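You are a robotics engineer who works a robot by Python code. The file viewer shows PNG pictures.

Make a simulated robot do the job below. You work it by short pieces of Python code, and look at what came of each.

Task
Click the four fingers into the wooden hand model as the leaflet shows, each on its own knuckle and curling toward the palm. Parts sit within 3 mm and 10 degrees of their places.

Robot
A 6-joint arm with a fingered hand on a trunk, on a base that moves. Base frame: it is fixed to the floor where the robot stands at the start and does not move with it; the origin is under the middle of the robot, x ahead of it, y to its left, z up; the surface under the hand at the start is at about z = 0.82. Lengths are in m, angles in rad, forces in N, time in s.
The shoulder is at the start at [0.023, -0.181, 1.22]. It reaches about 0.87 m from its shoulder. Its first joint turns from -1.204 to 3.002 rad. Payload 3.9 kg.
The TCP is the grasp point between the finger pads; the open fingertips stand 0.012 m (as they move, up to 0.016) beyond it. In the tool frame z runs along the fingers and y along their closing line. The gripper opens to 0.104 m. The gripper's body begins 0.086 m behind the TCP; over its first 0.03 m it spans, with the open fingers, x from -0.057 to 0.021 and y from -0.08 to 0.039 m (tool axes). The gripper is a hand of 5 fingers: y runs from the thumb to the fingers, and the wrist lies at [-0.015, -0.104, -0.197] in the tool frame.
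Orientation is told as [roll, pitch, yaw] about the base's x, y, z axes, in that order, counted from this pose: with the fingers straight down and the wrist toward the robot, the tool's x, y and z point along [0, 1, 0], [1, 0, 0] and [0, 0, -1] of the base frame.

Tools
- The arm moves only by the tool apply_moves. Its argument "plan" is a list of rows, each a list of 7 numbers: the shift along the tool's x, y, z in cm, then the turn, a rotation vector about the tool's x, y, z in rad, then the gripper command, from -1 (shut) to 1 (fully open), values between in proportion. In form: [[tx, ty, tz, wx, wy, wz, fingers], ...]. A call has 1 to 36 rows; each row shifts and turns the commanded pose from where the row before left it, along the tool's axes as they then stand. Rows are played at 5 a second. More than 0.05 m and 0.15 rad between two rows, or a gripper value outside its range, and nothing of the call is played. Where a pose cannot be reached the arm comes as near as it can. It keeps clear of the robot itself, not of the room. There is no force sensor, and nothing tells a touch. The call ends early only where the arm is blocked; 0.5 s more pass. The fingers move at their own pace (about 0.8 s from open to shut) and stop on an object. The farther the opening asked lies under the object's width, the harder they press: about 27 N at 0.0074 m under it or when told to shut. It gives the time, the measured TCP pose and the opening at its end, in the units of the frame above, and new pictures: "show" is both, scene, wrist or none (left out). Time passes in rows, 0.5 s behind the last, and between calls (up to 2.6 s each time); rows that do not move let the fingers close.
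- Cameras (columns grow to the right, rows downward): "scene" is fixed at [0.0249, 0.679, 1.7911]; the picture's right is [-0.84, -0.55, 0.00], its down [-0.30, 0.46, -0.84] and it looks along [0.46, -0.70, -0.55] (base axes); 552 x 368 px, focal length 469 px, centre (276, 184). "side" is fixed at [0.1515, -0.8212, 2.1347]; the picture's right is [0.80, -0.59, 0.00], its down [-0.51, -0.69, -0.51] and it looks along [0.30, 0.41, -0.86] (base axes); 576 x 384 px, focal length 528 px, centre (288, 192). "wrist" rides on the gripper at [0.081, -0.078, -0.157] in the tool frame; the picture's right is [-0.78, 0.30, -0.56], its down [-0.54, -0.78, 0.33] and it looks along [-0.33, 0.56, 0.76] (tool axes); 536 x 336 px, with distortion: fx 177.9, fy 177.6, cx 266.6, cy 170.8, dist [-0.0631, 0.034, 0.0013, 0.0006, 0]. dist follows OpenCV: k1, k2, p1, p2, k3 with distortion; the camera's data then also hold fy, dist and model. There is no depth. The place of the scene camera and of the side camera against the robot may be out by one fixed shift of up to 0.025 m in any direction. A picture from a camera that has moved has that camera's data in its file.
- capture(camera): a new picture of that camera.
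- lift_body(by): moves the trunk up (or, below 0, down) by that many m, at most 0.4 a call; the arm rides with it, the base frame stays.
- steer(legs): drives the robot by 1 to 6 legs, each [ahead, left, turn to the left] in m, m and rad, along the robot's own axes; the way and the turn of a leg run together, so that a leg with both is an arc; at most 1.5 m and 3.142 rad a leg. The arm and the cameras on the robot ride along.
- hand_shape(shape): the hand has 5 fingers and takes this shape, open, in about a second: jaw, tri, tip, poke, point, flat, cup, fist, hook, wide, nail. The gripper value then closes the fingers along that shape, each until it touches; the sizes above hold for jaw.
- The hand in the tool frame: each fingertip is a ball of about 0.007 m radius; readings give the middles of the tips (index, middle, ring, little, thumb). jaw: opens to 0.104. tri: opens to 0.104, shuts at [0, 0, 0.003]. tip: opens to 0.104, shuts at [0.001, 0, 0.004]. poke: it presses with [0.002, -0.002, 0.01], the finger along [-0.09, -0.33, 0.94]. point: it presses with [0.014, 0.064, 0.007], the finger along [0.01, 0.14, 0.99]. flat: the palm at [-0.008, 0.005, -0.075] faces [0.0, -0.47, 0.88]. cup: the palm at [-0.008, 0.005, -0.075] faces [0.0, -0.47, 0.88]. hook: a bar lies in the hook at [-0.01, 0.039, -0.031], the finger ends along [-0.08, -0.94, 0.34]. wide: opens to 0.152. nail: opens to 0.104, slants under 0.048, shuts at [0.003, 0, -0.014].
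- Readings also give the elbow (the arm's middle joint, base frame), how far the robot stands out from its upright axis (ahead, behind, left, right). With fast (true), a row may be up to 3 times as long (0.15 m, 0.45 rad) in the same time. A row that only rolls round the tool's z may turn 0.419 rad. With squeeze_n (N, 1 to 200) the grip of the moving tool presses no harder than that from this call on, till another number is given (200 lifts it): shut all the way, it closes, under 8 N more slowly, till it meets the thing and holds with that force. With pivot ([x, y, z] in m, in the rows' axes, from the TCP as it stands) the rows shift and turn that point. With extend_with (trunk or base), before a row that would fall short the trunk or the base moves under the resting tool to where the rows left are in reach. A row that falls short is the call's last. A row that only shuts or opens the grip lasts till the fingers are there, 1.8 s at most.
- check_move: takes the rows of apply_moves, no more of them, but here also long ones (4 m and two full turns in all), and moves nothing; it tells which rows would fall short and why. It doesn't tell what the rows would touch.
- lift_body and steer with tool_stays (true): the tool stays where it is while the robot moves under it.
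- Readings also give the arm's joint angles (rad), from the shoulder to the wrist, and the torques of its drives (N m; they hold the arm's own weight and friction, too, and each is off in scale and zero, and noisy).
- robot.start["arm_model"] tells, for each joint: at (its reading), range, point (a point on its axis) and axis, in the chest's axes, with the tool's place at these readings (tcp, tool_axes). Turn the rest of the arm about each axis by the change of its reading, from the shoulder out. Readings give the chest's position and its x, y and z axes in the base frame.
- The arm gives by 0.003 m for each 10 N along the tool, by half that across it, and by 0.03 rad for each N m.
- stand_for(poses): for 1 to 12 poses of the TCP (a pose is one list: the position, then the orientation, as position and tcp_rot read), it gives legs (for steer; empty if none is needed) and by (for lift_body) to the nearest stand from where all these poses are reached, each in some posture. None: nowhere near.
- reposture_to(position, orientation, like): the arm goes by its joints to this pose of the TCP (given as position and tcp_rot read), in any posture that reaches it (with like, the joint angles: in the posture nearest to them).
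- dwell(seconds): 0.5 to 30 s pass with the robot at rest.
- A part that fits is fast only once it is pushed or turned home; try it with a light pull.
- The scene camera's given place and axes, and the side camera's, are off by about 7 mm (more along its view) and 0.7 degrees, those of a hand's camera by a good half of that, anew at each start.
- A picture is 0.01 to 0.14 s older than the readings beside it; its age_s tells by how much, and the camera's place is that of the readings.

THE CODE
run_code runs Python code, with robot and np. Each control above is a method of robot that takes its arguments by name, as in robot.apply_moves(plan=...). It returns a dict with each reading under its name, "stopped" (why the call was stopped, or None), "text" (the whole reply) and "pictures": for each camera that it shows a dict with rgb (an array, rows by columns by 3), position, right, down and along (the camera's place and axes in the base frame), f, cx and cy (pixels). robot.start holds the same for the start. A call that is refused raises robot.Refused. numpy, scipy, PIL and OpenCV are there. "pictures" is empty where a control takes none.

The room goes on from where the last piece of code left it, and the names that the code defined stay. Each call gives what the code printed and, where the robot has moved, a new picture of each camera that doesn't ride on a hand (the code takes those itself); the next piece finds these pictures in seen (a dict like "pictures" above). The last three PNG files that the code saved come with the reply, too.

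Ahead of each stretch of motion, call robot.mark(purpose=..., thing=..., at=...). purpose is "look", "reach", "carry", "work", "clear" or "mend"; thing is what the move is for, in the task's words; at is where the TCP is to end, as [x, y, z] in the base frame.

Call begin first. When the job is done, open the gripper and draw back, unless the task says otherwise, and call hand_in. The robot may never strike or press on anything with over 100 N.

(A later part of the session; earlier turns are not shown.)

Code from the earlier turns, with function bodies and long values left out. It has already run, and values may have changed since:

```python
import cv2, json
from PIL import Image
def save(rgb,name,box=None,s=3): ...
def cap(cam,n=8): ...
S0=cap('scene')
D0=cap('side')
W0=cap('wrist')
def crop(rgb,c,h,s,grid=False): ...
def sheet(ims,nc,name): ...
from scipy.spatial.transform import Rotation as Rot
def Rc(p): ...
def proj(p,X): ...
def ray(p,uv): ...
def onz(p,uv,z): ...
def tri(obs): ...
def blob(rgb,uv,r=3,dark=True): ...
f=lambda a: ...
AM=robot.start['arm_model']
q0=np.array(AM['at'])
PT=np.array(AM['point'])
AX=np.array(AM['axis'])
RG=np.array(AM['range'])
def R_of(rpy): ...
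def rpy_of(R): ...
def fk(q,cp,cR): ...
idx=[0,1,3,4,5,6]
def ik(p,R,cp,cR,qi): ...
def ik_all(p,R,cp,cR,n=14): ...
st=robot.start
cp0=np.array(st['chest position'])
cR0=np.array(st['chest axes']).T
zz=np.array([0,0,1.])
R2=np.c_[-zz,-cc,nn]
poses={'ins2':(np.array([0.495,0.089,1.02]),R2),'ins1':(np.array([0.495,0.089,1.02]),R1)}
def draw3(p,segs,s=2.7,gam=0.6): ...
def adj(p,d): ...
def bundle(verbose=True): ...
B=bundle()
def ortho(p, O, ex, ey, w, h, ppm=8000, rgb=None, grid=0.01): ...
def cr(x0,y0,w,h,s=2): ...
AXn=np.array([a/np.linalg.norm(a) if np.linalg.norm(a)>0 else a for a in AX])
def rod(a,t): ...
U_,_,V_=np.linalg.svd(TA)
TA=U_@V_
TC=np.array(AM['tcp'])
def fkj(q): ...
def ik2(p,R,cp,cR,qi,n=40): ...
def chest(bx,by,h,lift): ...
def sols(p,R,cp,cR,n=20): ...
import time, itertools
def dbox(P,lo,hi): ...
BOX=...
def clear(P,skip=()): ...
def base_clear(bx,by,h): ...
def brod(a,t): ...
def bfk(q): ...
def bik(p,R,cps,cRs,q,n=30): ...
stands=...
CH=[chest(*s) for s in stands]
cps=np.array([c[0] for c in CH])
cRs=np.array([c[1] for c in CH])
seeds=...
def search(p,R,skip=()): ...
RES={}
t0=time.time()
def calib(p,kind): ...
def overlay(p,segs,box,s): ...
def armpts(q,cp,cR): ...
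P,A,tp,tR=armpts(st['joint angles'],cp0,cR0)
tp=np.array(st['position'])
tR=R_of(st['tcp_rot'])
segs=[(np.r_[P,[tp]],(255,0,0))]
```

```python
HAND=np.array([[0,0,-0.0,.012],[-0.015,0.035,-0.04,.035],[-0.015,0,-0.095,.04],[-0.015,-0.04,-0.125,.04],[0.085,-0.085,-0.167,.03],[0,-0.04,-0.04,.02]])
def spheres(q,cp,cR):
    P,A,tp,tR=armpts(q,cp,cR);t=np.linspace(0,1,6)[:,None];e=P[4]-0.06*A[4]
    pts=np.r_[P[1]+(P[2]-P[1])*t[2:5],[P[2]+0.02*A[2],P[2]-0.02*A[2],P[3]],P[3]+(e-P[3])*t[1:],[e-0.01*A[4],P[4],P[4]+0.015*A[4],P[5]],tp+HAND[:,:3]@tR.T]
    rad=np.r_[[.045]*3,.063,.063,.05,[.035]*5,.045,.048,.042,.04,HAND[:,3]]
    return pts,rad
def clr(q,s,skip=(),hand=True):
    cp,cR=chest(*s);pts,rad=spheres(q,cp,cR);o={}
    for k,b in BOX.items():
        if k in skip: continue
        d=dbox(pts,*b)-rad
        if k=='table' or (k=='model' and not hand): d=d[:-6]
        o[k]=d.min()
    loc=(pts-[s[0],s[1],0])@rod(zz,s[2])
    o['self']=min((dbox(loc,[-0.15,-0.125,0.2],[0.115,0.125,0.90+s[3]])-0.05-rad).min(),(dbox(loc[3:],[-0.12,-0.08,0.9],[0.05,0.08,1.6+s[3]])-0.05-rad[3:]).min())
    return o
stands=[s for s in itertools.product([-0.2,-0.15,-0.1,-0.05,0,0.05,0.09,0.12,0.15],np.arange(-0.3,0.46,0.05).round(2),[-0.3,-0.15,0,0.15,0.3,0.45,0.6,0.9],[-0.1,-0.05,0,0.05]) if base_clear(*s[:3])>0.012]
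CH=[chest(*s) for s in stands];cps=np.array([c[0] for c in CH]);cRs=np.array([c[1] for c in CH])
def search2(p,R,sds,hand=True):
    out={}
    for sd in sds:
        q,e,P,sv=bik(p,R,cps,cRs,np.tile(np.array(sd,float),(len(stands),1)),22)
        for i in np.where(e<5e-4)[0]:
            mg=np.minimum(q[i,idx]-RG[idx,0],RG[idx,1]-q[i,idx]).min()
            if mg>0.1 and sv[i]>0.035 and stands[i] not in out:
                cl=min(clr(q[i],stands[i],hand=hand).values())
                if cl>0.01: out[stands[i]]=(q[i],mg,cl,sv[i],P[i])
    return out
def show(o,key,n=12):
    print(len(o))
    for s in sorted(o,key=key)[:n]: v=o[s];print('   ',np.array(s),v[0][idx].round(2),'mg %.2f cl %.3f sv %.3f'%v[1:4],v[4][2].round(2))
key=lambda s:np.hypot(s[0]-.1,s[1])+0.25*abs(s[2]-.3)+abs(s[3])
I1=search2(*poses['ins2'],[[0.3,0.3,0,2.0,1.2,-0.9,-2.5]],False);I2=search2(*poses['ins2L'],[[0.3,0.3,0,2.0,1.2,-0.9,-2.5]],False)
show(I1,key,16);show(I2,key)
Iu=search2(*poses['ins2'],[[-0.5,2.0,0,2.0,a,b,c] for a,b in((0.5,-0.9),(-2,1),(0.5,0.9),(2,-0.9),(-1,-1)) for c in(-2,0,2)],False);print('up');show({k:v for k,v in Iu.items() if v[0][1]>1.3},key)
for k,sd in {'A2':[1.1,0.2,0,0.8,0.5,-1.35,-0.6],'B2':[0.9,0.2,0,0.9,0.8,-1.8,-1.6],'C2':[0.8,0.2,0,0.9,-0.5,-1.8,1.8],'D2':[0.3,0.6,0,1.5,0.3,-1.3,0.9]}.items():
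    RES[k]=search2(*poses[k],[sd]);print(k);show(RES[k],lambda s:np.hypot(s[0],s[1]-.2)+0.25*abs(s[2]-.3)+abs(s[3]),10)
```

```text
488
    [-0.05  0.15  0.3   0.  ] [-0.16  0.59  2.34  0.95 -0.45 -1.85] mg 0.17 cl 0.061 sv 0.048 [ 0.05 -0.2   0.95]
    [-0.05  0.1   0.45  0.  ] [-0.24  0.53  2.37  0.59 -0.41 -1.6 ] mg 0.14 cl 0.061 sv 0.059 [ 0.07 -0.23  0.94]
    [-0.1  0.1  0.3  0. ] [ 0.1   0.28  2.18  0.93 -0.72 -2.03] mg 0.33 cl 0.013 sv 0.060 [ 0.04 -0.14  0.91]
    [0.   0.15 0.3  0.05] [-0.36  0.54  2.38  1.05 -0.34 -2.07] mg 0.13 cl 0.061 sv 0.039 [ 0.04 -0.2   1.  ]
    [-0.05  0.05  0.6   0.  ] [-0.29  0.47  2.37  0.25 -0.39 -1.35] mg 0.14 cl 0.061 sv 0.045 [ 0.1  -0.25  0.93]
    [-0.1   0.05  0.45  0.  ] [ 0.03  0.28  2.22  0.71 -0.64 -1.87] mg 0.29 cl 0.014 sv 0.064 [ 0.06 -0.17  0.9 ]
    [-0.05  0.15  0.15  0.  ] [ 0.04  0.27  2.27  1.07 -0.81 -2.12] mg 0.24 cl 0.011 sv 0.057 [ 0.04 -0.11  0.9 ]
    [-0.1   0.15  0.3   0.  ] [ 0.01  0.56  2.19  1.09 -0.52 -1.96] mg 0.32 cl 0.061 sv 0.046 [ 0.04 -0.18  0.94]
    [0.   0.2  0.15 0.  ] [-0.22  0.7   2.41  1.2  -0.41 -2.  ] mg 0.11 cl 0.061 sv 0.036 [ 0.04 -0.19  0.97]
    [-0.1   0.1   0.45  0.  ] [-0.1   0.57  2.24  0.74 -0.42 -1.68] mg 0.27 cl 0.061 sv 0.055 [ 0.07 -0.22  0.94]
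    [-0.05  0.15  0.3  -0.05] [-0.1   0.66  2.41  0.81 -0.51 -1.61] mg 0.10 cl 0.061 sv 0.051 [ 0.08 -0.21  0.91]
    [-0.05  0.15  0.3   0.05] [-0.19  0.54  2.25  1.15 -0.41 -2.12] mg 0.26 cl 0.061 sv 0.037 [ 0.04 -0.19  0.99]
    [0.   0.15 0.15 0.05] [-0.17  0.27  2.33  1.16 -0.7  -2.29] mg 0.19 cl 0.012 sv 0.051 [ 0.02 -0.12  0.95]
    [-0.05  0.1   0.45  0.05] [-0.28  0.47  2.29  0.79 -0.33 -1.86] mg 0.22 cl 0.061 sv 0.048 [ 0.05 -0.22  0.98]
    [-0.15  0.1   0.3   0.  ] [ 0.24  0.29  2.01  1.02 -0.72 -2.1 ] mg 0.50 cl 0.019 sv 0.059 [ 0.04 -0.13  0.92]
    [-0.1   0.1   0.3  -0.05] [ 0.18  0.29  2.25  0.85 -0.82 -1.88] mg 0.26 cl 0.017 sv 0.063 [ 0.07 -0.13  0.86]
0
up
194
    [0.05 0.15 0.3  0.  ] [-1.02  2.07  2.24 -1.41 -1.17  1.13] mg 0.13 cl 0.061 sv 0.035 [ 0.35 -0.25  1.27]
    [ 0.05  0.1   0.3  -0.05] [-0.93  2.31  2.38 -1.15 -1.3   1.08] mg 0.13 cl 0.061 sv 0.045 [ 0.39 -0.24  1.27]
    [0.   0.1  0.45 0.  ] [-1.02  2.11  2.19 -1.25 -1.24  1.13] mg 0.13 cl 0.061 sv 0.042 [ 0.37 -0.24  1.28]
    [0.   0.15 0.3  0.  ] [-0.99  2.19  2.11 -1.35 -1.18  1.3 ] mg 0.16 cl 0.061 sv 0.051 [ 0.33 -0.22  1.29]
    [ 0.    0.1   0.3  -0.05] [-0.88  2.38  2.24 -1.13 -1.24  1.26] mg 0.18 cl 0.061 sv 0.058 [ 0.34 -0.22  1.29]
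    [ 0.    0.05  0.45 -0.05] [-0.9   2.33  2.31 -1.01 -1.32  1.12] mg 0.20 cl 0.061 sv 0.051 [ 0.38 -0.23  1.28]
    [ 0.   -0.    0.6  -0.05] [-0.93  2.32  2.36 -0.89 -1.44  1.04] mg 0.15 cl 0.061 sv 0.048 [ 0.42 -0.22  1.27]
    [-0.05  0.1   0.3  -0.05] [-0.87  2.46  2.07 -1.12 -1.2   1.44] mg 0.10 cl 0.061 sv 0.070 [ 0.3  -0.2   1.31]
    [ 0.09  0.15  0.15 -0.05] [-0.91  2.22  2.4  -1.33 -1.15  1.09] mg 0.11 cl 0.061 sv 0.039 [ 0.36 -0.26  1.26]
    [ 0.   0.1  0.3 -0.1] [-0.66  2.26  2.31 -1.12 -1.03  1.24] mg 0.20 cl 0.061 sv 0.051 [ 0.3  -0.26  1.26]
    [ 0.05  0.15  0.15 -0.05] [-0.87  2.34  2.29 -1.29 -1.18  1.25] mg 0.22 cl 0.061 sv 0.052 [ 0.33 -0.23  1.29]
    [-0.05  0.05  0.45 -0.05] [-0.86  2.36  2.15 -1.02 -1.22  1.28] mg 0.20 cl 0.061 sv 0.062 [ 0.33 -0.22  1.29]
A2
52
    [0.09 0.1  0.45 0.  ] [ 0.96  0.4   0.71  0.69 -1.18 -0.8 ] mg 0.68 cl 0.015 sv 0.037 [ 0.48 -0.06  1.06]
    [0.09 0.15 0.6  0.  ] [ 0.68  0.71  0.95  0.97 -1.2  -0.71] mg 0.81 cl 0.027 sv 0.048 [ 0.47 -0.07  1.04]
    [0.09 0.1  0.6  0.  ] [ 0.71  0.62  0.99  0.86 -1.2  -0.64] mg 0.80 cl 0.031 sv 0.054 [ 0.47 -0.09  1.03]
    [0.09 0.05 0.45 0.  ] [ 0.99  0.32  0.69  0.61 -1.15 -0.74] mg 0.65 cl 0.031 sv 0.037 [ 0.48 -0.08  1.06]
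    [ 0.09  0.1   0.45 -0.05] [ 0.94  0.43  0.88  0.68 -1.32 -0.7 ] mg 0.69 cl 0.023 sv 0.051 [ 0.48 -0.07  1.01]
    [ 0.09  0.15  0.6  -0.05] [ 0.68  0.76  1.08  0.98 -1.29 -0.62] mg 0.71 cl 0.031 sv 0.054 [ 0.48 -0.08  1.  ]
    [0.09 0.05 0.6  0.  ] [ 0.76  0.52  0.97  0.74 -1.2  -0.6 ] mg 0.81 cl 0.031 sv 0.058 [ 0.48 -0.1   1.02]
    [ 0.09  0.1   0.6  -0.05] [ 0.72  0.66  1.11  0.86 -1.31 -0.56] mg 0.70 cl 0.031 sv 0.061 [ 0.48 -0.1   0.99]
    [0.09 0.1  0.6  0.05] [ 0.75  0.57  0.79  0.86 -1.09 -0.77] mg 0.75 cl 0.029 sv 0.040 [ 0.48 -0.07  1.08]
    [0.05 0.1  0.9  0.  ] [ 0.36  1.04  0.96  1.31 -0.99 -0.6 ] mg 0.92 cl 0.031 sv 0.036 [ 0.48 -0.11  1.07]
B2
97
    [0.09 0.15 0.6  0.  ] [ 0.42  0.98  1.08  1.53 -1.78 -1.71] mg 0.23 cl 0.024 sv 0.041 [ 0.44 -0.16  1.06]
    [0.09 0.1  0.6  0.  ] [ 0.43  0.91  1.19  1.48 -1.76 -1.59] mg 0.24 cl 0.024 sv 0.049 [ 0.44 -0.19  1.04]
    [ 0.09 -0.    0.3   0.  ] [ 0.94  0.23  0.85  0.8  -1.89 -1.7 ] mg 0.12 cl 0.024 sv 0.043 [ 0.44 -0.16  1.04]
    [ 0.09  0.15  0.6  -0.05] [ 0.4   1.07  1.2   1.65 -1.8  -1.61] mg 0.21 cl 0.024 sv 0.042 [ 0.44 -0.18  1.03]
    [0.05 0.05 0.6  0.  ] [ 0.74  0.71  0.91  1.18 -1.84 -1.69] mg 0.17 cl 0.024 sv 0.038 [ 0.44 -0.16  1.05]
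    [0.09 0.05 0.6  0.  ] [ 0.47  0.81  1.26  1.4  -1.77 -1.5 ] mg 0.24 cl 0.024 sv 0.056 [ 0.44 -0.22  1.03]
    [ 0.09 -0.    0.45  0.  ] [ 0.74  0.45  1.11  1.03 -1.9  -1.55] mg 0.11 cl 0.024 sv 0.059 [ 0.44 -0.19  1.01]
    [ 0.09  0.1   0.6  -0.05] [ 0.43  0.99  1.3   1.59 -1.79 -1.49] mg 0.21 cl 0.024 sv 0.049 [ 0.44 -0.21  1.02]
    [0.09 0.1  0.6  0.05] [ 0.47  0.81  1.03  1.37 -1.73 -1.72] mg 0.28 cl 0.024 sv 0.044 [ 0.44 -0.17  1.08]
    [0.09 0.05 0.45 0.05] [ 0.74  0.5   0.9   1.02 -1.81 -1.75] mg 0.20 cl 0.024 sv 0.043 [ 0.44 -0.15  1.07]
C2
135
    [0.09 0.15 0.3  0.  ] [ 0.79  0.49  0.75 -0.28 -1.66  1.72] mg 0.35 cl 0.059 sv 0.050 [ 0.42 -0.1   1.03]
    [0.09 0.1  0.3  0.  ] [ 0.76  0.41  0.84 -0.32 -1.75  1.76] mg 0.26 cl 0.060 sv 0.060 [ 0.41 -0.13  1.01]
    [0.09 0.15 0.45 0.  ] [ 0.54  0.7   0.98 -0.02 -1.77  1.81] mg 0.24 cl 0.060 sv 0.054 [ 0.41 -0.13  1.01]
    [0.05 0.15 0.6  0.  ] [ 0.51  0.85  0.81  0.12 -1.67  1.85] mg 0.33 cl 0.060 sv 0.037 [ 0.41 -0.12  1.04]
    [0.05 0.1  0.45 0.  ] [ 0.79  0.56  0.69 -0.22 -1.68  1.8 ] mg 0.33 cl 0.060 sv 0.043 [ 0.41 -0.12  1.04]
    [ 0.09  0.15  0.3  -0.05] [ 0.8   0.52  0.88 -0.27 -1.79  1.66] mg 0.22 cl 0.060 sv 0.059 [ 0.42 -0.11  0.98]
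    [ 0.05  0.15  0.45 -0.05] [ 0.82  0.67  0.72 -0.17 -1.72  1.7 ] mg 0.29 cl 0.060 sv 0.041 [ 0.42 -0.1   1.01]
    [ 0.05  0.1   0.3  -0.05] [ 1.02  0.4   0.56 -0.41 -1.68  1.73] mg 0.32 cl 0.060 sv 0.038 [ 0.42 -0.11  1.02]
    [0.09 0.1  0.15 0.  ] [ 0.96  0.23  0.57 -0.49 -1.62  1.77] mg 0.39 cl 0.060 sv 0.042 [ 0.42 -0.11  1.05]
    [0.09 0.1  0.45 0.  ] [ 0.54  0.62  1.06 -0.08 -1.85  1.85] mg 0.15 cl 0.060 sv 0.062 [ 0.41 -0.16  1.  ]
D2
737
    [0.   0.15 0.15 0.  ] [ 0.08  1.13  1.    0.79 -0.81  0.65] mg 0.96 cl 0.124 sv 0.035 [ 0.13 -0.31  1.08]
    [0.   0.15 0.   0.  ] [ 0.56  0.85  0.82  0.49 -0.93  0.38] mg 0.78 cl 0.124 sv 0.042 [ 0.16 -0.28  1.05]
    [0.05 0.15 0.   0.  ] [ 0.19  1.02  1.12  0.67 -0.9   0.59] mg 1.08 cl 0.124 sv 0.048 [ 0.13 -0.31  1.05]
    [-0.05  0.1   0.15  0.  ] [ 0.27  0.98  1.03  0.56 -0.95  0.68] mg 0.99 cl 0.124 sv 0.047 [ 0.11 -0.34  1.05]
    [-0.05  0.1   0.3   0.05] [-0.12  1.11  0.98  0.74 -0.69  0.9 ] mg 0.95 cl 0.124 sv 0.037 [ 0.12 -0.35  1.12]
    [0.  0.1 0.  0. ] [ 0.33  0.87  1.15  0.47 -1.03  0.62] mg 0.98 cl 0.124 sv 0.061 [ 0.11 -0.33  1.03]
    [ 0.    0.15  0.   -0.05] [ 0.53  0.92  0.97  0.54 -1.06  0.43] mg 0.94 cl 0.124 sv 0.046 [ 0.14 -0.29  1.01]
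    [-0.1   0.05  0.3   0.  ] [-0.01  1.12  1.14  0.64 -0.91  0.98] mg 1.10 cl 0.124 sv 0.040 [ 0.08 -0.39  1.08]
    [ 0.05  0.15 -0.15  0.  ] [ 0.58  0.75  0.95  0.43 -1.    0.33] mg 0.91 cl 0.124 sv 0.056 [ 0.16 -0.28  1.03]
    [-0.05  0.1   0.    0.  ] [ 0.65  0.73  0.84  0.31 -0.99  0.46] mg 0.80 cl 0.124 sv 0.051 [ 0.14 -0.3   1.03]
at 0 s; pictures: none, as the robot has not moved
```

```python
stands_dn=stands
stands=[s for s in itertools.product([-0.1,-0.05,0,0.05,0.09,0.12,0.15],np.arange(-0.3,0.36,0.075).round(3),[-0.3,0,0.2,0.4,0.6,0.8,1.0],[-0.3,-0.25,-0.2,-0.15,-0.1]) if base_clear(*s[:3])>0.012]
CH=[chest(*s) for s in stands];cps=np.array([c[0] for c in CH]);cRs=np.array([c[1] for c in CH]);print(len(stands))
BOX['model']=([0.48,0.06,0.82],[0.57,0.125,1.09]);BOX['mthumb']=([0.44,0.04,0.82],[0.48,0.09,0.985])
UP={}
for k in('ins2','ins2L','A2','B2','C2','D2'):
    out=[]
    for a,b in((0.5,-0.9),(-2,1),(0.3,1.2),(2.2,-1.2),(-1.2,-1.2),(-2.5,-1.2),(2,1)):
        for c in(-2,0,2):
            o=search2(*poses[k],[[-0.7,2.1,0,1.4,a,b,c]],k[0]!='i')
            for s,v in o.items():
                if v[0][1]>1.3 and not any(s==s2 and np.abs(v[0]-v2[0]).max()<.1 for s2,v2 in out): out.append((s,v))
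    UP[k]=out;print(k,len(out))
    for sg in(-1,1):
        for s,v in sorted([o for o in out if o[1][0][5]*sg>0],key=lambda o:np.hypot(o[0][0]-.05,o[0][1])+0.25*abs(o[0][2]-.4)+abs(o[0][3]+.2))[:7]: print('   ',np.array(s),v[0][idx].round(2),'mg %.2f cl %.3f sv %.3f'%v[1:4],v[4][2].round(2))
```

```text
1555
ins2 81
    [-0.05   0.075  0.4   -0.2  ] [-0.26  2.1   2.26 -0.94 -0.61  1.23] mg 0.26 cl 0.015 sv 0.047 [ 0.22 -0.31  1.17]
    [-0.05  0.    0.6  -0.2 ] [-0.27  1.98  2.38 -0.58 -0.76  0.79] mg 0.13 cl 0.015 sv 0.041 [ 0.3  -0.35  1.14]
    [-0.1    0.075  0.4   -0.2  ] [-0.34  2.29  2.06 -1.1  -0.67  1.58] mg 0.28 cl 0.015 sv 0.049 [ 0.19 -0.27  1.21]
    [-0.05   0.075  0.4   -0.15 ] [-0.45  2.14  2.24 -1.02 -0.78  1.25] mg 0.27 cl 0.015 sv 0.053 [ 0.25 -0.29  1.22]
    [ 0.     0.075  0.4   -0.1  ] [-0.65  2.11  2.37 -1.05 -1.    1.07] mg 0.15 cl 0.015 sv 0.042 [ 0.32 -0.29  1.23]
    [-0.05  0.    0.6  -0.25] [-0.1   2.    2.4  -0.39 -0.67  0.71] mg 0.12 cl 0.015 sv 0.039 [ 0.28 -0.36  1.1 ]
    [-0.1  0.   0.6 -0.2] [-0.3   2.08  2.18 -0.74 -0.67  1.06] mg 0.33 cl 0.015 sv 0.054 [ 0.25 -0.33  1.16]
    [-0.1    0.225  0.2   -0.2  ] [-0.21  2.16  2.26  1.89  0.57 -1.58] mg 0.25 cl 0.015 sv 0.042 [ 0.09 -0.2   1.19]
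    [-0.1  -0.15  1.   -0.2 ] [ 0.42  1.32  2.25 -2.74  0.95  2.59] mg 0.12 cl 0.015 sv 0.038 [ 0.36 -0.35  0.96]
    [-0.1    0.225  0.2   -0.25 ] [-0.09  2.2   2.24  1.86  0.5  -1.45] mg 0.27 cl 0.015 sv 0.039 [ 0.07 -0.2   1.16]
    [-0.1    0.225  0.2   -0.15 ] [-0.37  2.17  2.26  1.88  0.7  -1.66] mg 0.26 cl 0.015 sv 0.046 [ 0.11 -0.19  1.23]
    [-0.05  0.3   0.   -0.2 ] [-0.28  2.17  2.23  1.51  0.65 -1.29] mg 0.29 cl 0.015 sv 0.041 [ 0.06 -0.15  1.19]
    [-0.1    0.225  0.2   -0.1  ] [-0.56  2.23  2.23  1.86  0.88 -1.7 ] mg 0.29 cl 0.015 sv 0.051 [ 0.15 -0.17  1.27]
    [-0.1  0.3  0.  -0.2] [-0.47  2.44  2.04  1.61  0.91 -1.22] mg 0.13 cl 0.015 sv 0.060 [ 0.07 -0.09  1.23]
ins2L 0
A2 44
    [ 0.09  0.    0.6  -0.2 ] [-0.93  2.45  1.11  0.29  0.56  1.98] mg 0.11 cl 0.031 sv 0.058 [ 0.52 -0.18  1.14]
    [ 0.05  0.    0.8  -0.2 ] [-0.89  2.18  0.94  0.06  0.66  2.08] mg 0.26 cl 0.031 sv 0.050 [ 0.51 -0.18  1.11]
    [ 0.09   0.075  0.6   -0.2  ] [-0.87  2.29  1.1   0.15  0.62  1.94] mg 0.28 cl 0.031 sv 0.060 [ 0.51 -0.16  1.13]
    [ 0.09  0.    0.6  -0.25] [-0.85  2.46  1.06  0.17  0.66  2.11] mg 0.11 cl 0.031 sv 0.061 [ 0.51 -0.18  1.11]
    [ 0.09  0.    0.6  -0.15] [-1.03  2.46  1.14  0.48  0.48  1.8 ] mg 0.10 cl 0.031 sv 0.044 [ 0.52 -0.17  1.17]
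    [ 0.05  0.    0.8  -0.25] [-0.8   2.2   0.89 -0.05  0.76  2.18] mg 0.35 cl 0.031 sv 0.048 [ 0.5  -0.18  1.08]
    [ 0.05  0.    0.8  -0.15] [-1.    2.19  0.98  0.24  0.57  1.93] mg 0.15 cl 0.031 sv 0.052 [ 0.51 -0.17  1.14]
B2 96
    [ 0.05  0.    0.6  -0.2 ] [-0.9   2.27  1.01  0.09  1.35  1.02] mg 0.25 cl 0.061 sv 0.057 [ 0.47 -0.24  1.12]
    [ 0.09   0.075  0.4   -0.2  ] [-0.92  2.39  1.06  0.12  1.38  0.91] mg 0.18 cl 0.062 sv 0.062 [ 0.47 -0.21  1.13]
    [ 0.09  0.    0.6  -0.2 ] [-0.72  2.17  1.25 -0.09  1.22  1.11] mg 0.39 cl 0.061 sv 0.065 [ 0.49 -0.28  1.14]
    [ 0.05  0.    0.6  -0.25] [-0.81  2.28  0.98  0.05  1.43  1.09] mg 0.28 cl 0.061 sv 0.056 [ 0.46 -0.24  1.09]
    [ 0.05  0.    0.6  -0.15] [-1.01  2.28  1.02  0.16  1.28  0.94] mg 0.14 cl 0.061 sv 0.056 [ 0.48 -0.23  1.15]
    [ 0.05  0.    0.8  -0.2 ] [-0.52  1.86  1.07 -0.39  1.37  1.23] mg 0.63 cl 0.060 sv 0.043 [ 0.47 -0.27  1.09]
    [ 0.05  -0.075  0.6   -0.2  ] [-0.95  2.43  1.04  0.23  1.27  1.05] mg 0.14 cl 0.061 sv 0.059 [ 0.48 -0.26  1.13]
C2 197
    [ 0.05  0.    0.6  -0.2 ] [-0.66  2.31  1.48  1.9  -1.42  2.5 ] mg 0.26 cl 0.063 sv 0.057 [ 0.44 -0.24  1.17]
    [ 0.09   0.075  0.4   -0.2  ] [-0.72  2.45  1.5   1.94 -1.29  2.42] mg 0.11 cl 0.063 sv 0.060 [ 0.44 -0.2   1.18]
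    [ 0.09  0.    0.6  -0.2 ] [-0.47  2.17  1.71  1.75 -1.53  2.65] mg 0.36 cl 0.063 sv 0.056 [ 0.46 -0.29  1.17]
    [ 0.05  0.    0.6  -0.25] [-0.56  2.32  1.46  1.91 -1.51  2.45] mg 0.24 cl 0.063 sv 0.060 [ 0.43 -0.25  1.14]
    [ 0.   0.   0.6 -0.2] [-0.91  2.44  1.12  2.11 -1.37  2.28] mg 0.12 cl 0.062 sv 0.046 [ 0.42 -0.18  1.14]
    [ 0.05  0.    0.6  -0.15] [-0.78  2.32  1.47  1.91 -1.31  2.54] mg 0.25 cl 0.063 sv 0.055 [ 0.46 -0.23  1.2 ]
    [ 0.05   0.075  0.6   -0.2  ] [-0.55  2.1   1.43  1.69 -1.5   2.41] mg 0.47 cl 0.063 sv 0.048 [ 0.43 -0.23  1.14]
    [ 0.05  0.    0.6  -0.2 ] [-0.72  2.25  1.05 -1.24  1.49 -1.04] mg 0.31 cl 0.030 sv 0.066 [ 0.45 -0.25  1.15]
    [ 0.05   0.075  0.4   -0.2  ] [-0.94  2.44  0.82 -1.03  1.39 -1.26] mg 0.12 cl 0.026 sv 0.057 [ 0.43 -0.19  1.14]
    [ 0.09   0.075  0.4   -0.2  ] [-0.77  2.37  1.08 -1.18  1.38 -1.12] mg 0.19 cl 0.028 sv 0.070 [ 0.45 -0.22  1.16]
    [ 0.09  0.    0.6  -0.2 ] [-0.54  2.16  1.27 -1.39  1.55 -0.9 ] mg 0.41 cl 0.032 sv 0.070 [ 0.47 -0.29  1.16]
    [ 0.05  0.    0.6  -0.25] [-0.62  2.27  1.03 -1.26  1.58 -1.09] mg 0.30 cl 0.028 sv 0.067 [ 0.44 -0.26  1.12]
    [ 0.   0.   0.6 -0.2] [-0.98  2.34  0.69 -1.02  1.49 -1.24] mg 0.18 cl 0.026 sv 0.049 [ 0.43 -0.21  1.12]
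    [ 0.05  0.    0.6  -0.15] [-0.84  2.25  1.04 -1.19  1.39 -1.  ] mg 0.31 cl 0.028 sv 0.065 [ 0.46 -0.25  1.18]
D2 206
    [ 0.05  0.   -0.3  -0.2 ] [-0.6   2.42  1.83  1.17 -0.51  1.7 ] mg 0.15 cl 0.122 sv 0.042 [ 0.12 -0.44  1.2 ]
    [ 0.    -0.075  0.    -0.2  ] [-0.23  1.84  2.04  0.98 -1.13  1.61] mg 0.47 cl 0.121 sv 0.042 [ 0.07 -0.57  1.1 ]
    [ 0.     0.075  0.    -0.2  ] [-0.26  1.79  1.59  1.17 -0.9   1.15] mg 0.78 cl 0.124 sv 0.035 [ 0.07 -0.43  1.08]
    [-0.05  0.    0.   -0.2 ] [-0.5   2.11  1.67  1.24 -0.74  1.49] mg 0.46 cl 0.121 sv 0.050 [ 0.08 -0.46  1.15]
    [ 0.    0.    0.   -0.15] [-0.33  1.74  1.82  0.93 -0.97  1.46] mg 0.70 cl 0.121 sv 0.036 [ 0.07 -0.51  1.11]
    [ 0.09  0.   -0.3  -0.2 ] [-0.47  2.22  1.95  1.07 -0.65  1.64] mg 0.34 cl 0.122 sv 0.054 [ 0.1  -0.47  1.18]
    [-0.1   -0.075  0.2   -0.2  ] [-0.22  1.77  1.79  1.03 -1.14  1.51] mg 0.73 cl 0.121 sv 0.036 [ 0.07 -0.55  1.08]
    [ 0.   0.   0.  -0.2] [-0.26  1.93  1.43 -1.71  0.87 -2.18] mg 0.64 cl 0.124 sv 0.044 [ 0.08 -0.49  1.12]
    [ 0.   0.   0.  -0.2] [ 0.4   1.34  1.48 -2.25  1.41 -2.44] mg 0.57 cl 0.124 sv 0.037 [ 0.08 -0.5   0.96]
    [ 0.05  0.   -0.3  -0.2 ] [-0.64  2.45  1.43 -1.21  0.47 -2.26] mg 0.12 cl 0.124 sv 0.043 [ 0.13 -0.43  1.2 ]
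    [ 0.    -0.075  0.    -0.2  ] [-0.29  2.08  1.65 -1.75  0.88 -1.88] mg 0.49 cl 0.124 sv 0.058 [ 0.1  -0.54  1.16]
    [ 0.     0.075  0.    -0.2  ] [-0.37  1.91  1.15 -1.47  0.76 -2.51] mg 0.49 cl 0.124 sv 0.040 [ 0.09 -0.42  1.11]
    [ 0.     0.075  0.    -0.2  ] [ 0.51  1.3   1.2  -2.26  1.32 -2.69] mg 0.31 cl 0.124 sv 0.041 [ 0.09 -0.42  0.96]
    [-0.1  0.   0.2 -0.2] [-0.31  1.88  1.15 -1.62  0.88 -2.3 ] mg 0.69 cl 0.124 sv 0.038 [ 0.08 -0.47  1.11]
at 0 s; pictures: none, as the robot has not moved
```

```python
from scipy.spatial.transform import Slerp
def Ryaw(d): return R_of([0,0,np.radians(d)])
def simpath(q,s,path,hand=True,skip=(),every=1,quiet=False):
    cp,cR=chest(*s);worst={};mgm=9;svm=9;em=0
    for i,(p,R) in enumerate(path):
        q,e,P,sv=ik2(p,R,cp,cR,q);c=clr(q,s,skip,hand);mg=np.minimum(q[idx]-RG[idx,0],RG[idx,1]-q[idx]).min()
        for k in c: worst[k]=min(worst.get(k,9),c[k])
        mgm=min(mgm,mg);svm=min(svm,sv);em=max(em,e)
        if not quiet and (i%every==0 or i==len(path)-1): print(i,p.round(3),q[idx].round(2),'e %.4f mg %.2f sv %.3f'%(e,mg,sv),min(c,key=c.get),round(min(c.values()),3))
    return q,dict(mg=round(mgm,2),sv=round(svm,3),e=round(em,4),**{k:round(v,3) for k,v in worst.items() if v<0.06})
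def line(p0,R0,p1,R1,n):
    sl=Slerp([0,1],Rot.from_matrix([R0,R1]));return [(p0+(p1-p0)*t,sl(t).as_matrix()) for t in np.linspace(0,1,n+1)[1:]]
def to_stand(p,R,s_from,s_to):
    dR=rod(zz,s_to[2]-s_from[2]);return np.array([s_to[0],s_to[1],0])+dR@(p-[s_from[0],s_from[1],0]),dR@R
gC=np.array([0.6915,-0.275,0.835]);RC=Ryaw(-115)
s0=(0.0007,-0.0029,-0.003,0)
for sC in[(0.12,0.08,0.2,0),(0.11,0.1,0.3,0),(0.09,0.1,0.4,0),(0.09,0.12,0.45,0)]:
    print(sC,base_clear(*sC[:3]))
    pre=np.array([0.64,-0.275,0.91])
    q,w=simpath(np.array([0.8,0.3,0,0.9,-0.4,-1.8,1.9]),sC,[(gC,RC)]+line(gC,RC,gC+[0,0,.03],RC,2)+line(gC+[0,0,.03],RC,pre,RC,3),every=5);print(w)
    p1,R1_=to_stand(pre,RC,sC,s0);print('  at start stand',p1,np.degrees(rpy_of(R1_)))
    qs=np.array(st['joint angles']);cp,cR=chest(*s0)
    for t in np.linspace(0,1,7):
        qq=qs+(q-qs)*t;c=clr(qq,s0);print('     ',armpts(qq,cp,cR)[2].round(2),min(c,key=c.get),round(min(c.values()),3))
```

```text
(0.12, 0.08, 0.2, 0) 0.01957830434774238
0 [ 0.692 -0.275  0.835] [ 0.75  0.26  0.95 -0.4  -1.93  1.91] e 0.0000 mg 0.07 sv 0.073 shelf 0.057
5 [ 0.64  -0.275  0.91 ] [ 0.64  0.32  1.39 -0.41 -2.01  1.76] e 0.0725 mg 0.00 sv 0.096 shelf 0.009
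{'mg': np.float64(0.0), 'sv': np.float64(0.073), 'e': np.float64(0.0725), 'shelf': np.float64(0.008), 'leaf': np.float64(0.02)}
  at start stand [ 0.4385 -0.4554  0.91  ] [   0.       0.    -126.631]
      [ 0.49 -0.28  1.07] shelf 0.165
      [ 0.54 -0.4   1.15] leaf 0.133
      [ 0.53 -0.53  1.19] leaf 0.158
      [ 0.5  -0.63  1.16] shelf 0.207
      [ 0.47 -0.66  1.07] self 0.213
      [ 0.47 -0.6   0.97] self 0.151
      [ 0.49 -0.47  0.92] self 0.079
(0.11, 0.1, 0.3, 0) 0.018986792372339745
0 [ 0.692 -0.275  0.835] [ 0.68  0.42  1.   -0.26 -1.95  1.93] e 0.0000 mg 0.06 sv 0.069 shelf 0.057
5 [ 0.64  -0.275  0.91 ] [ 0.55  0.52  1.46 -0.18 -2.01  1.87] e 0.0854 mg 0.00 sv 0.079 shelf 0.004
{'mg': np.float64(0.0), 'sv': np.float64(0.069), 'e': np.float64(0.0854), 'shelf': np.float64(0.004), 'leaf': np.float64(0.019)}
  at start stand [ 0.3947 -0.519   0.91  ] [   0.        0.     -132.3606]
      [ 0.49 -0.28  1.07] shelf 0.165
      [ 0.53 -0.39  1.14] leaf 0.135
      [ 0.53 -0.51  1.18] leaf 0.157
      [ 0.5  -0.61  1.16] leaf 0.207
      [ 0.47 -0.66  1.09] leaf 0.224
      [ 0.45 -0.63  0.99] self 0.192
      [ 0.46 -0.54  0.92] self 0.115
(0.09, 0.1, 0.4, 0) 0.029954112796442722
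0 [ 0.692 -0.275  0.835] [ 0.64  0.54  0.98 -0.14 -1.95  1.98] e 0.0000 mg 0.06 sv 0.062 shelf 0.057
5 [ 0.64  -0.275  0.91 ] [ 0.47  0.68  1.48  0.05 -2.01  2.02] e 0.0903 mg 0.00 sv 0.063 shelf 0.003
{'mg': np.float64(0.0), 'sv': np.float64(0.062), 'e': np.float64(0.0903), 'shelf': np.float64(0.003), 'leaf': np.float64(0.02)}
  at start stand [ 0.3596 -0.5636  0.91  ] [   0.        0.     -138.0902]
      [ 0.49 -0.28  1.07] shelf 0.165
      [ 0.53 -0.39  1.14] leaf 0.137
      [ 0.53 -0.51  1.17] leaf 0.158
      [ 0.5  -0.61  1.16] leaf 0.208
      [ 0.46 -0.66  1.09] leaf 0.229
      [ 0.43 -0.65  1.  ] self 0.207
      [ 0.42 -0.58  0.92] self 0.154
(0.09, 0.12, 0.45, 0) 0.026051172942106515
0 [ 0.692 -0.275  0.835] [ 0.56  0.65  1.03 -0.02 -1.95  2.01] e 0.0000 mg 0.06 sv 0.057 shelf 0.058
5 [ 0.64  -0.275  0.91 ] [ 0.32  0.87  1.55  0.34 -2.01  2.18] e 0.0811 mg 0.00 sv 0.046 shelf 0.008
{'mg': np.float64(0.0), 'sv': np.float64(0.046), 'e': np.float64(0.0811), 'shelf': np.float64(0.005), 'leaf': np.float64(0.022)}
  at start stand [ 0.3223 -0.5988  0.91  ] [   0.       0.    -140.955]
      [ 0.49 -0.28  1.07] shelf 0.165
      [ 0.53 -0.38  1.12] shelf 0.141
      [ 0.53 -0.49  1.15] leaf 0.161
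      [ 0.5  -0.59  1.14] shelf 0.209
      [ 0.45 -0.65  1.08] leaf 0.229
      [ 0.41 -0.66  1.  ] self 0.225
      [ 0.38 -0.61  0.91] self 0.193
at 0 s; pictures: none, as the robot has not moved
```

```python
def Ry(d): return Rot.from_euler('y',d,degrees=True).as_matrix()
def Rt(R,ax,d): return R@Rot.from_euler(ax,d,degrees=True).as_matrix()
RCg=Rt(RC,'y',8);print(RCg)
sC=(0.11,0.1,0.3,0)
pre=np.array([0.665,-0.275,0.905]);Rpre=Ry(-27)@RC
qC,w=simpath(np.array([0.8,0.3,0,0.9,-0.4,-1.8,1.9]),sC,[(gC,RCg)]+line(gC,RCg,gC+[0,0,.025],RCg,2)+line(gC+[0,0,.025],RCg,pre,Rpre,3));print(w)
p1,R1_=to_stand(pre,Rpre,sC,s0);print(p1,rpy_of(R1_))
cp,cR=chest(*s0)
for t in np.linspace(0,1,9):
    qq=qs+(qC-qs)*t;c=clr(qq,s0);print('     ',armpts(qq,cp,cR)[2].round(2),min(c,key=c.get),round(min(c.values()),3))
for t in np.linspace(0,1,6):
    s=tuple(np.array(s0)+t*(np.array(sC)-s0));c=clr(qC,s);print(armpts(qC,*chest(*s))[2].round(2),min(c,key=c.get),round(min(c.values()),3))
print(robot.stand_for(poses=[list(p1)+list(rpy_of(R1_))])['text'])
```

```text
[[ 0.8975 -0.4226  0.1261]
 [-0.4185 -0.9063 -0.0588]
 [ 0.1392  0.     -0.9903]]
0 [ 0.692 -0.275  0.835] [ 0.57  0.42  1.16 -0.28 -1.92  2.02] e 0.0000 mg 0.09 sv 0.080 shelf 0.063
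1 [ 0.692 -0.275  0.847] [ 0.58  0.43  1.18 -0.28 -1.95  2.01] e 0.0000 mg 0.06 sv 0.081 shelf 0.051
2 [ 0.692 -0.275  0.86 ] [ 0.59  0.44  1.21 -0.28 -1.98  1.99] e 0.0000 mg 0.03 sv 0.081 shelf 0.039
3 [ 0.683 -0.275  0.875] [ 0.48  0.49  1.42 -0.18 -2.01  2.07] e 0.0000 mg 0.00 sv 0.081 shelf 0.04
4 [ 0.674 -0.275  0.89 ] [ 0.37  0.56  1.61 -0.08 -2.01  2.18] e 0.0013 mg 0.00 sv 0.072 shelf 0.025
5 [ 0.665 -0.275  0.905] [ 0.26  0.64  1.78  0.04 -1.99  2.32] e 0.0000 mg 0.02 sv 0.059 shelf 0.016
{'mg': np.float64(0.0), 'sv': np.float64(0.059), 'e': np.float64(0.0013), 'shelf': np.float64(0.016), 'leaf': np.float64(0.019)}
[ 0.4185 -0.5264  0.905 ] [ 0.4326  0.1931 -2.2676]
      [ 0.49 -0.28  1.07] shelf 0.165
      [ 0.51 -0.34  1.1 ] shelf 0.148
      [ 0.52 -0.41  1.12] shelf 0.151
      [ 0.52 -0.48  1.12] shelf 0.17
      [ 0.5  -0.54  1.11] shelf 0.2
      [ 0.48 -0.57  1.07] shelf 0.237
      [ 0.46 -0.59  1.02] self 0.218
      [ 0.44 -0.57  0.96] self 0.189
      [ 0.42 -0.53  0.91] self 0.131
[ 0.42 -0.53  0.91] self 0.131
[ 0.47 -0.48  0.91] self 0.131
[ 0.52 -0.43  0.91] table 0.12
[ 0.57 -0.38  0.91] shelf 0.094
[ 0.62 -0.33  0.91] shelf 0.051
[ 0.66 -0.28  0.91] shelf 0.016
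legs: []
by: 0.0
at 0 s; pictures: scene, side
```

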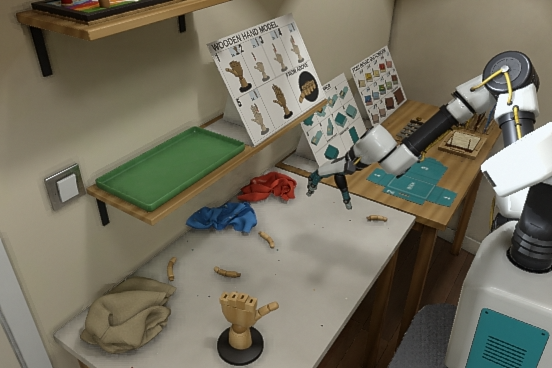

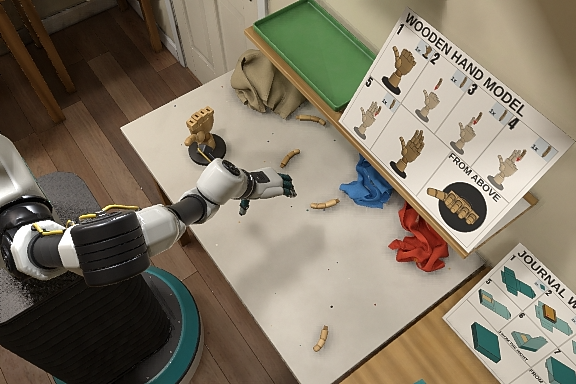

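```python
for sC in[(0.07,0.1,0.3,0),(0.06,0.1,0.4,0),(0.06,0.08,0.35,0),(0.04,0.1,0.45,0)]:
  for pre,pt in[((0.65,-0.275,0.895),-32),((0.66,-0.275,0.89),-25)]:
    pre=np.array(pre);Rpre=Ry(pt)@RC
    qg,_=simpath(np.array([0.8,0.3,0,0.9,-0.4,-1.8,1.9]),sC,[(gC,RCg)],quiet=True)
    qC,w=simpath(qg,sC,[(gC,RCg)]+line(gC,RCg,gC+[0,0,.025],RCg,2)+line(gC+[0,0,.025],RCg,pre,Rpre,3),quiet=True);print(sC,pre,qg[idx].round(2),qC[idx].round(2),{k:float(v) for k,v in w.items()})
```

```text
(0.07, 0.1, 0.3, 0) [ 0.65  -0.275  0.895] [ 0.75  0.39  0.87 -0.34 -1.79  2.02] [ 0.28  0.6   1.71 -0.02 -1.86  2.35] {'mg': 0.11, 'sv': 0.063, 'e': 0.0001, 'shelf': 0.032, 'leaf': 0.035}
(0.07, 0.1, 0.3, 0) [ 0.66  -0.275  0.89 ] [ 0.75  0.39  0.87 -0.34 -1.79  2.02] [ 0.41  0.55  1.56 -0.08 -1.91  2.21] {'mg': 0.09, 'sv': 0.063, 'e': 0.0001, 'shelf': 0.028, 'leaf': 0.03}
(0.06, 0.1, 0.4, 0) [ 0.65  -0.275  0.895] [ 0.67  0.51  0.93 -0.22 -1.82  2.06] [ 0.1   0.85  1.79  0.24 -1.84  2.59] {'mg': 0.08, 'sv': 0.047, 'e': 0.0, 'shelf': 0.032, 'leaf': 0.035}
(0.06, 0.1, 0.4, 0) [ 0.66  -0.275  0.89 ] [ 0.67  0.51  0.93 -0.22 -1.82  2.06] [ 0.26  0.75  1.63  0.15 -1.92  2.39] {'mg': 0.06, 'sv': 0.058, 'e': 0.0001, 'shelf': 0.028, 'leaf': 0.03}
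(0.06, 0.08, 0.35, 0) [ 0.65  -0.275  0.895] [ 0.74  0.41  0.88 -0.32 -1.81  2.05] [ 0.26  0.63  1.73 -0.   -1.89  2.4 ] {'mg': 0.08, 'sv': 0.063, 'e': 0.0001, 'shelf': 0.032, 'leaf': 0.035}
(0.06, 0.08, 0.35, 0) [ 0.66  -0.275  0.89 ] [ 0.74  0.41  0.88 -0.32 -1.81  2.05] [ 0.39  0.57  1.57 -0.05 -1.94  2.26] {'mg': 0.06, 'sv': 0.063, 'e': 0.0001, 'shelf': 0.028, 'leaf': 0.03}
(0.04, 0.1, 0.45, 0) [ 0.65  -0.275  0.895] [ 0.71  0.56  0.83 -0.2  -1.78  2.07] [ 0.05  0.94  1.75  0.33 -1.79  2.66] {'mg': 0.11, 'sv': 0.042, 'e': 0.0, 'shelf': 0.032, 'leaf': 0.035}
(0.04, 0.1, 0.45, 0) [ 0.66  -0.275  0.89 ] [ 0.71  0.56  0.83 -0.2  -1.78  2.07] [ 0.24  0.82  1.58  0.23 -1.89  2.44] {'mg': 0.09, 'sv': 0.053, 'e': 0.0001, 'shelf': 0.028, 'leaf': 0.03}
at 0 s; pictures: none, as the robot has not moved
```

```python
sC=(0.07,0.1,0.3,0);pre=np.array([0.65,-0.275,0.90]);Rpre=Ry(-32)@RC
qC,w=simpath(np.array([0.28,0.6,0,1.71,0,-1.86,2.35]),sC,[(pre,Rpre)])
p1,R1_=to_stand(pre,Rpre,sC,s0)
LOG=[];TIPS=[]
def rep(r):
    global cur
    cur=r;LOG.append({k:v for k,v in r.items() if k not in('pictures','text')});TIPS.append((r['width'],np.array(r['fingertips'])))
    print('t',r['time'],'stopped',r['stopped'],'| p',r['position'],'rot',r['tcp_rot'],'w',r['width'],'\n q',r['joint angles'],'base',r['robot x, y, heading'],'chest',r['chest position'],r['chest axes'][0],'\n tq',r['joint torques'])
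    return r
robot.mark(purpose='reach',thing='index finger',at=[0.6915,-0.275,0.835])
r=rep(robot.reposture_to(position=[float(v) for v in p1],orientation=[float(v) for v in rpy_of(R1_)],like=[float(v) for v in qC]))
print(p1,rpy_of(R1_));print(r['text'])
```

```text
0 [ 0.65  -0.275  0.9  ] [ 0.28  0.61  1.72 -0.02 -1.87  2.35] e 0.0000 mg 0.13 sv 0.068 shelf 0.044
t 5.3 stopped None | p [0.443, -0.5344, 0.8998] rot [0.515, 0.225, -2.251] w 0.1036 
 q [0.276, 0.614, 0.0, 1.735, -0.017, -1.883, 2.351] base [0.0007, -0.0029, -0.003] chest [-0.0164, -0.005, 1.2226] [0.9989, 0.0002, -0.0468] 
 tq [8.99, 10.87, 0.11, 5.52, -1.31, -0.01, 0.17]
[ 0.4424 -0.5339  0.9   ] [ 0.5153  0.2259 -2.2504]
time: 5.3
position: [0.443, -0.5344, 0.8998]
tcp_rot: [0.515, 0.225, -2.251]
width: 0.1036
shape: jaw
fingertips: [[0.0064, 0.0579, 0.0035], [-0.0105, 0.0591, 0.0038], [-0.028, 0.0596, 0.0], [-0.0425, 0.0567, -0.0192], [-0.0002, -0.059, 0.0013]]
joint angles: [0.276, 0.614, 0.0, 1.735, -0.017, -1.883, 2.351]
joint torques: [8.99, 10.87, 0.11, 5.52, -1.31, -0.01, 0.17]
elbow: [0.1119, -0.371, 0.9671]
trunk travel left (down, up): [-0.325, 0.132]
robot x, y, heading: [0.0007, -0.0029, -0.003]
stands out: [0.493, 0.284, 0.284, 0.594]
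chest position: [-0.0164, -0.005, 1.2226]
chest axes: [[0.9989, 0.0002, -0.0468], [0.0, 1.0, 0.0035], [0.0468, -0.0035, 0.9989]]
at 5 s; pictures: scene, side
```

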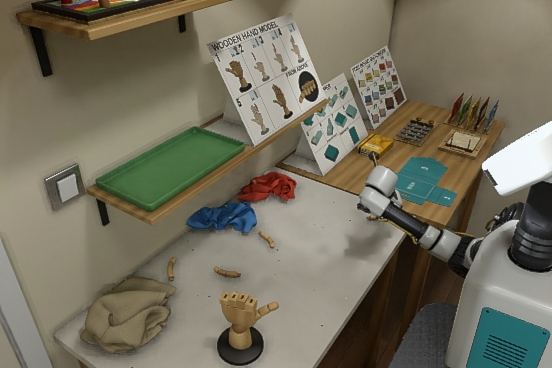

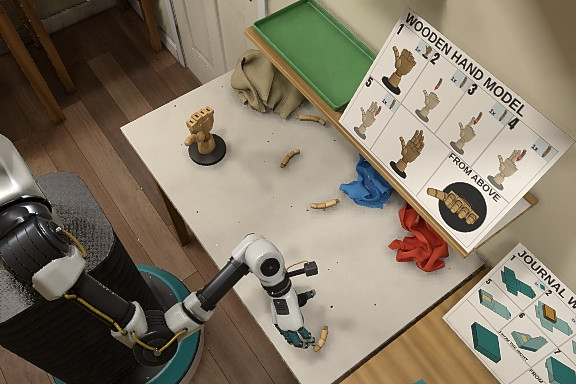

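```python
W1=cap('wrist',20);D1=cap('side',8);S1=cap('scene',8);r1=cur
def goto_stand(s):
    x,y,h=cur['robot x, y, heading'];dh=s[2]-h
    d=rod(zz,-(h+dh/2))[:2,:2]@np.array([s[0]-x,s[1]-y])/np.sinc(dh/2/np.pi)
    print('leg',d,dh);return [float(d[0]),float(d[1]),float(dh)]
r=rep(robot.steer(legs=[goto_stand(sC)]))
W2=cap('wrist',20);r2=cur
save(W1['rgb'],'a.png',None,3);save(W2['rgb'],'b.png',None,3)
```

```text
leg [0.0841 0.0919] 0.303
t 7.4 stopped None | p [0.6485, -0.2778, 0.899] rot [0.516, 0.227, -1.955] w 0.1036 
 q [0.276, 0.614, 0.0, 1.735, -0.017, -1.885, 2.351] base [0.0715, 0.1056, 0.294] chest [0.0555, 0.0948, 1.2232] [0.9563, 0.2887, -0.0466] 
 tq [9.09, 10.86, 0.18, 5.37, -1.29, 0.11, 0.16]
at 7 s; pictures: scene, side, a.png, b.png
```

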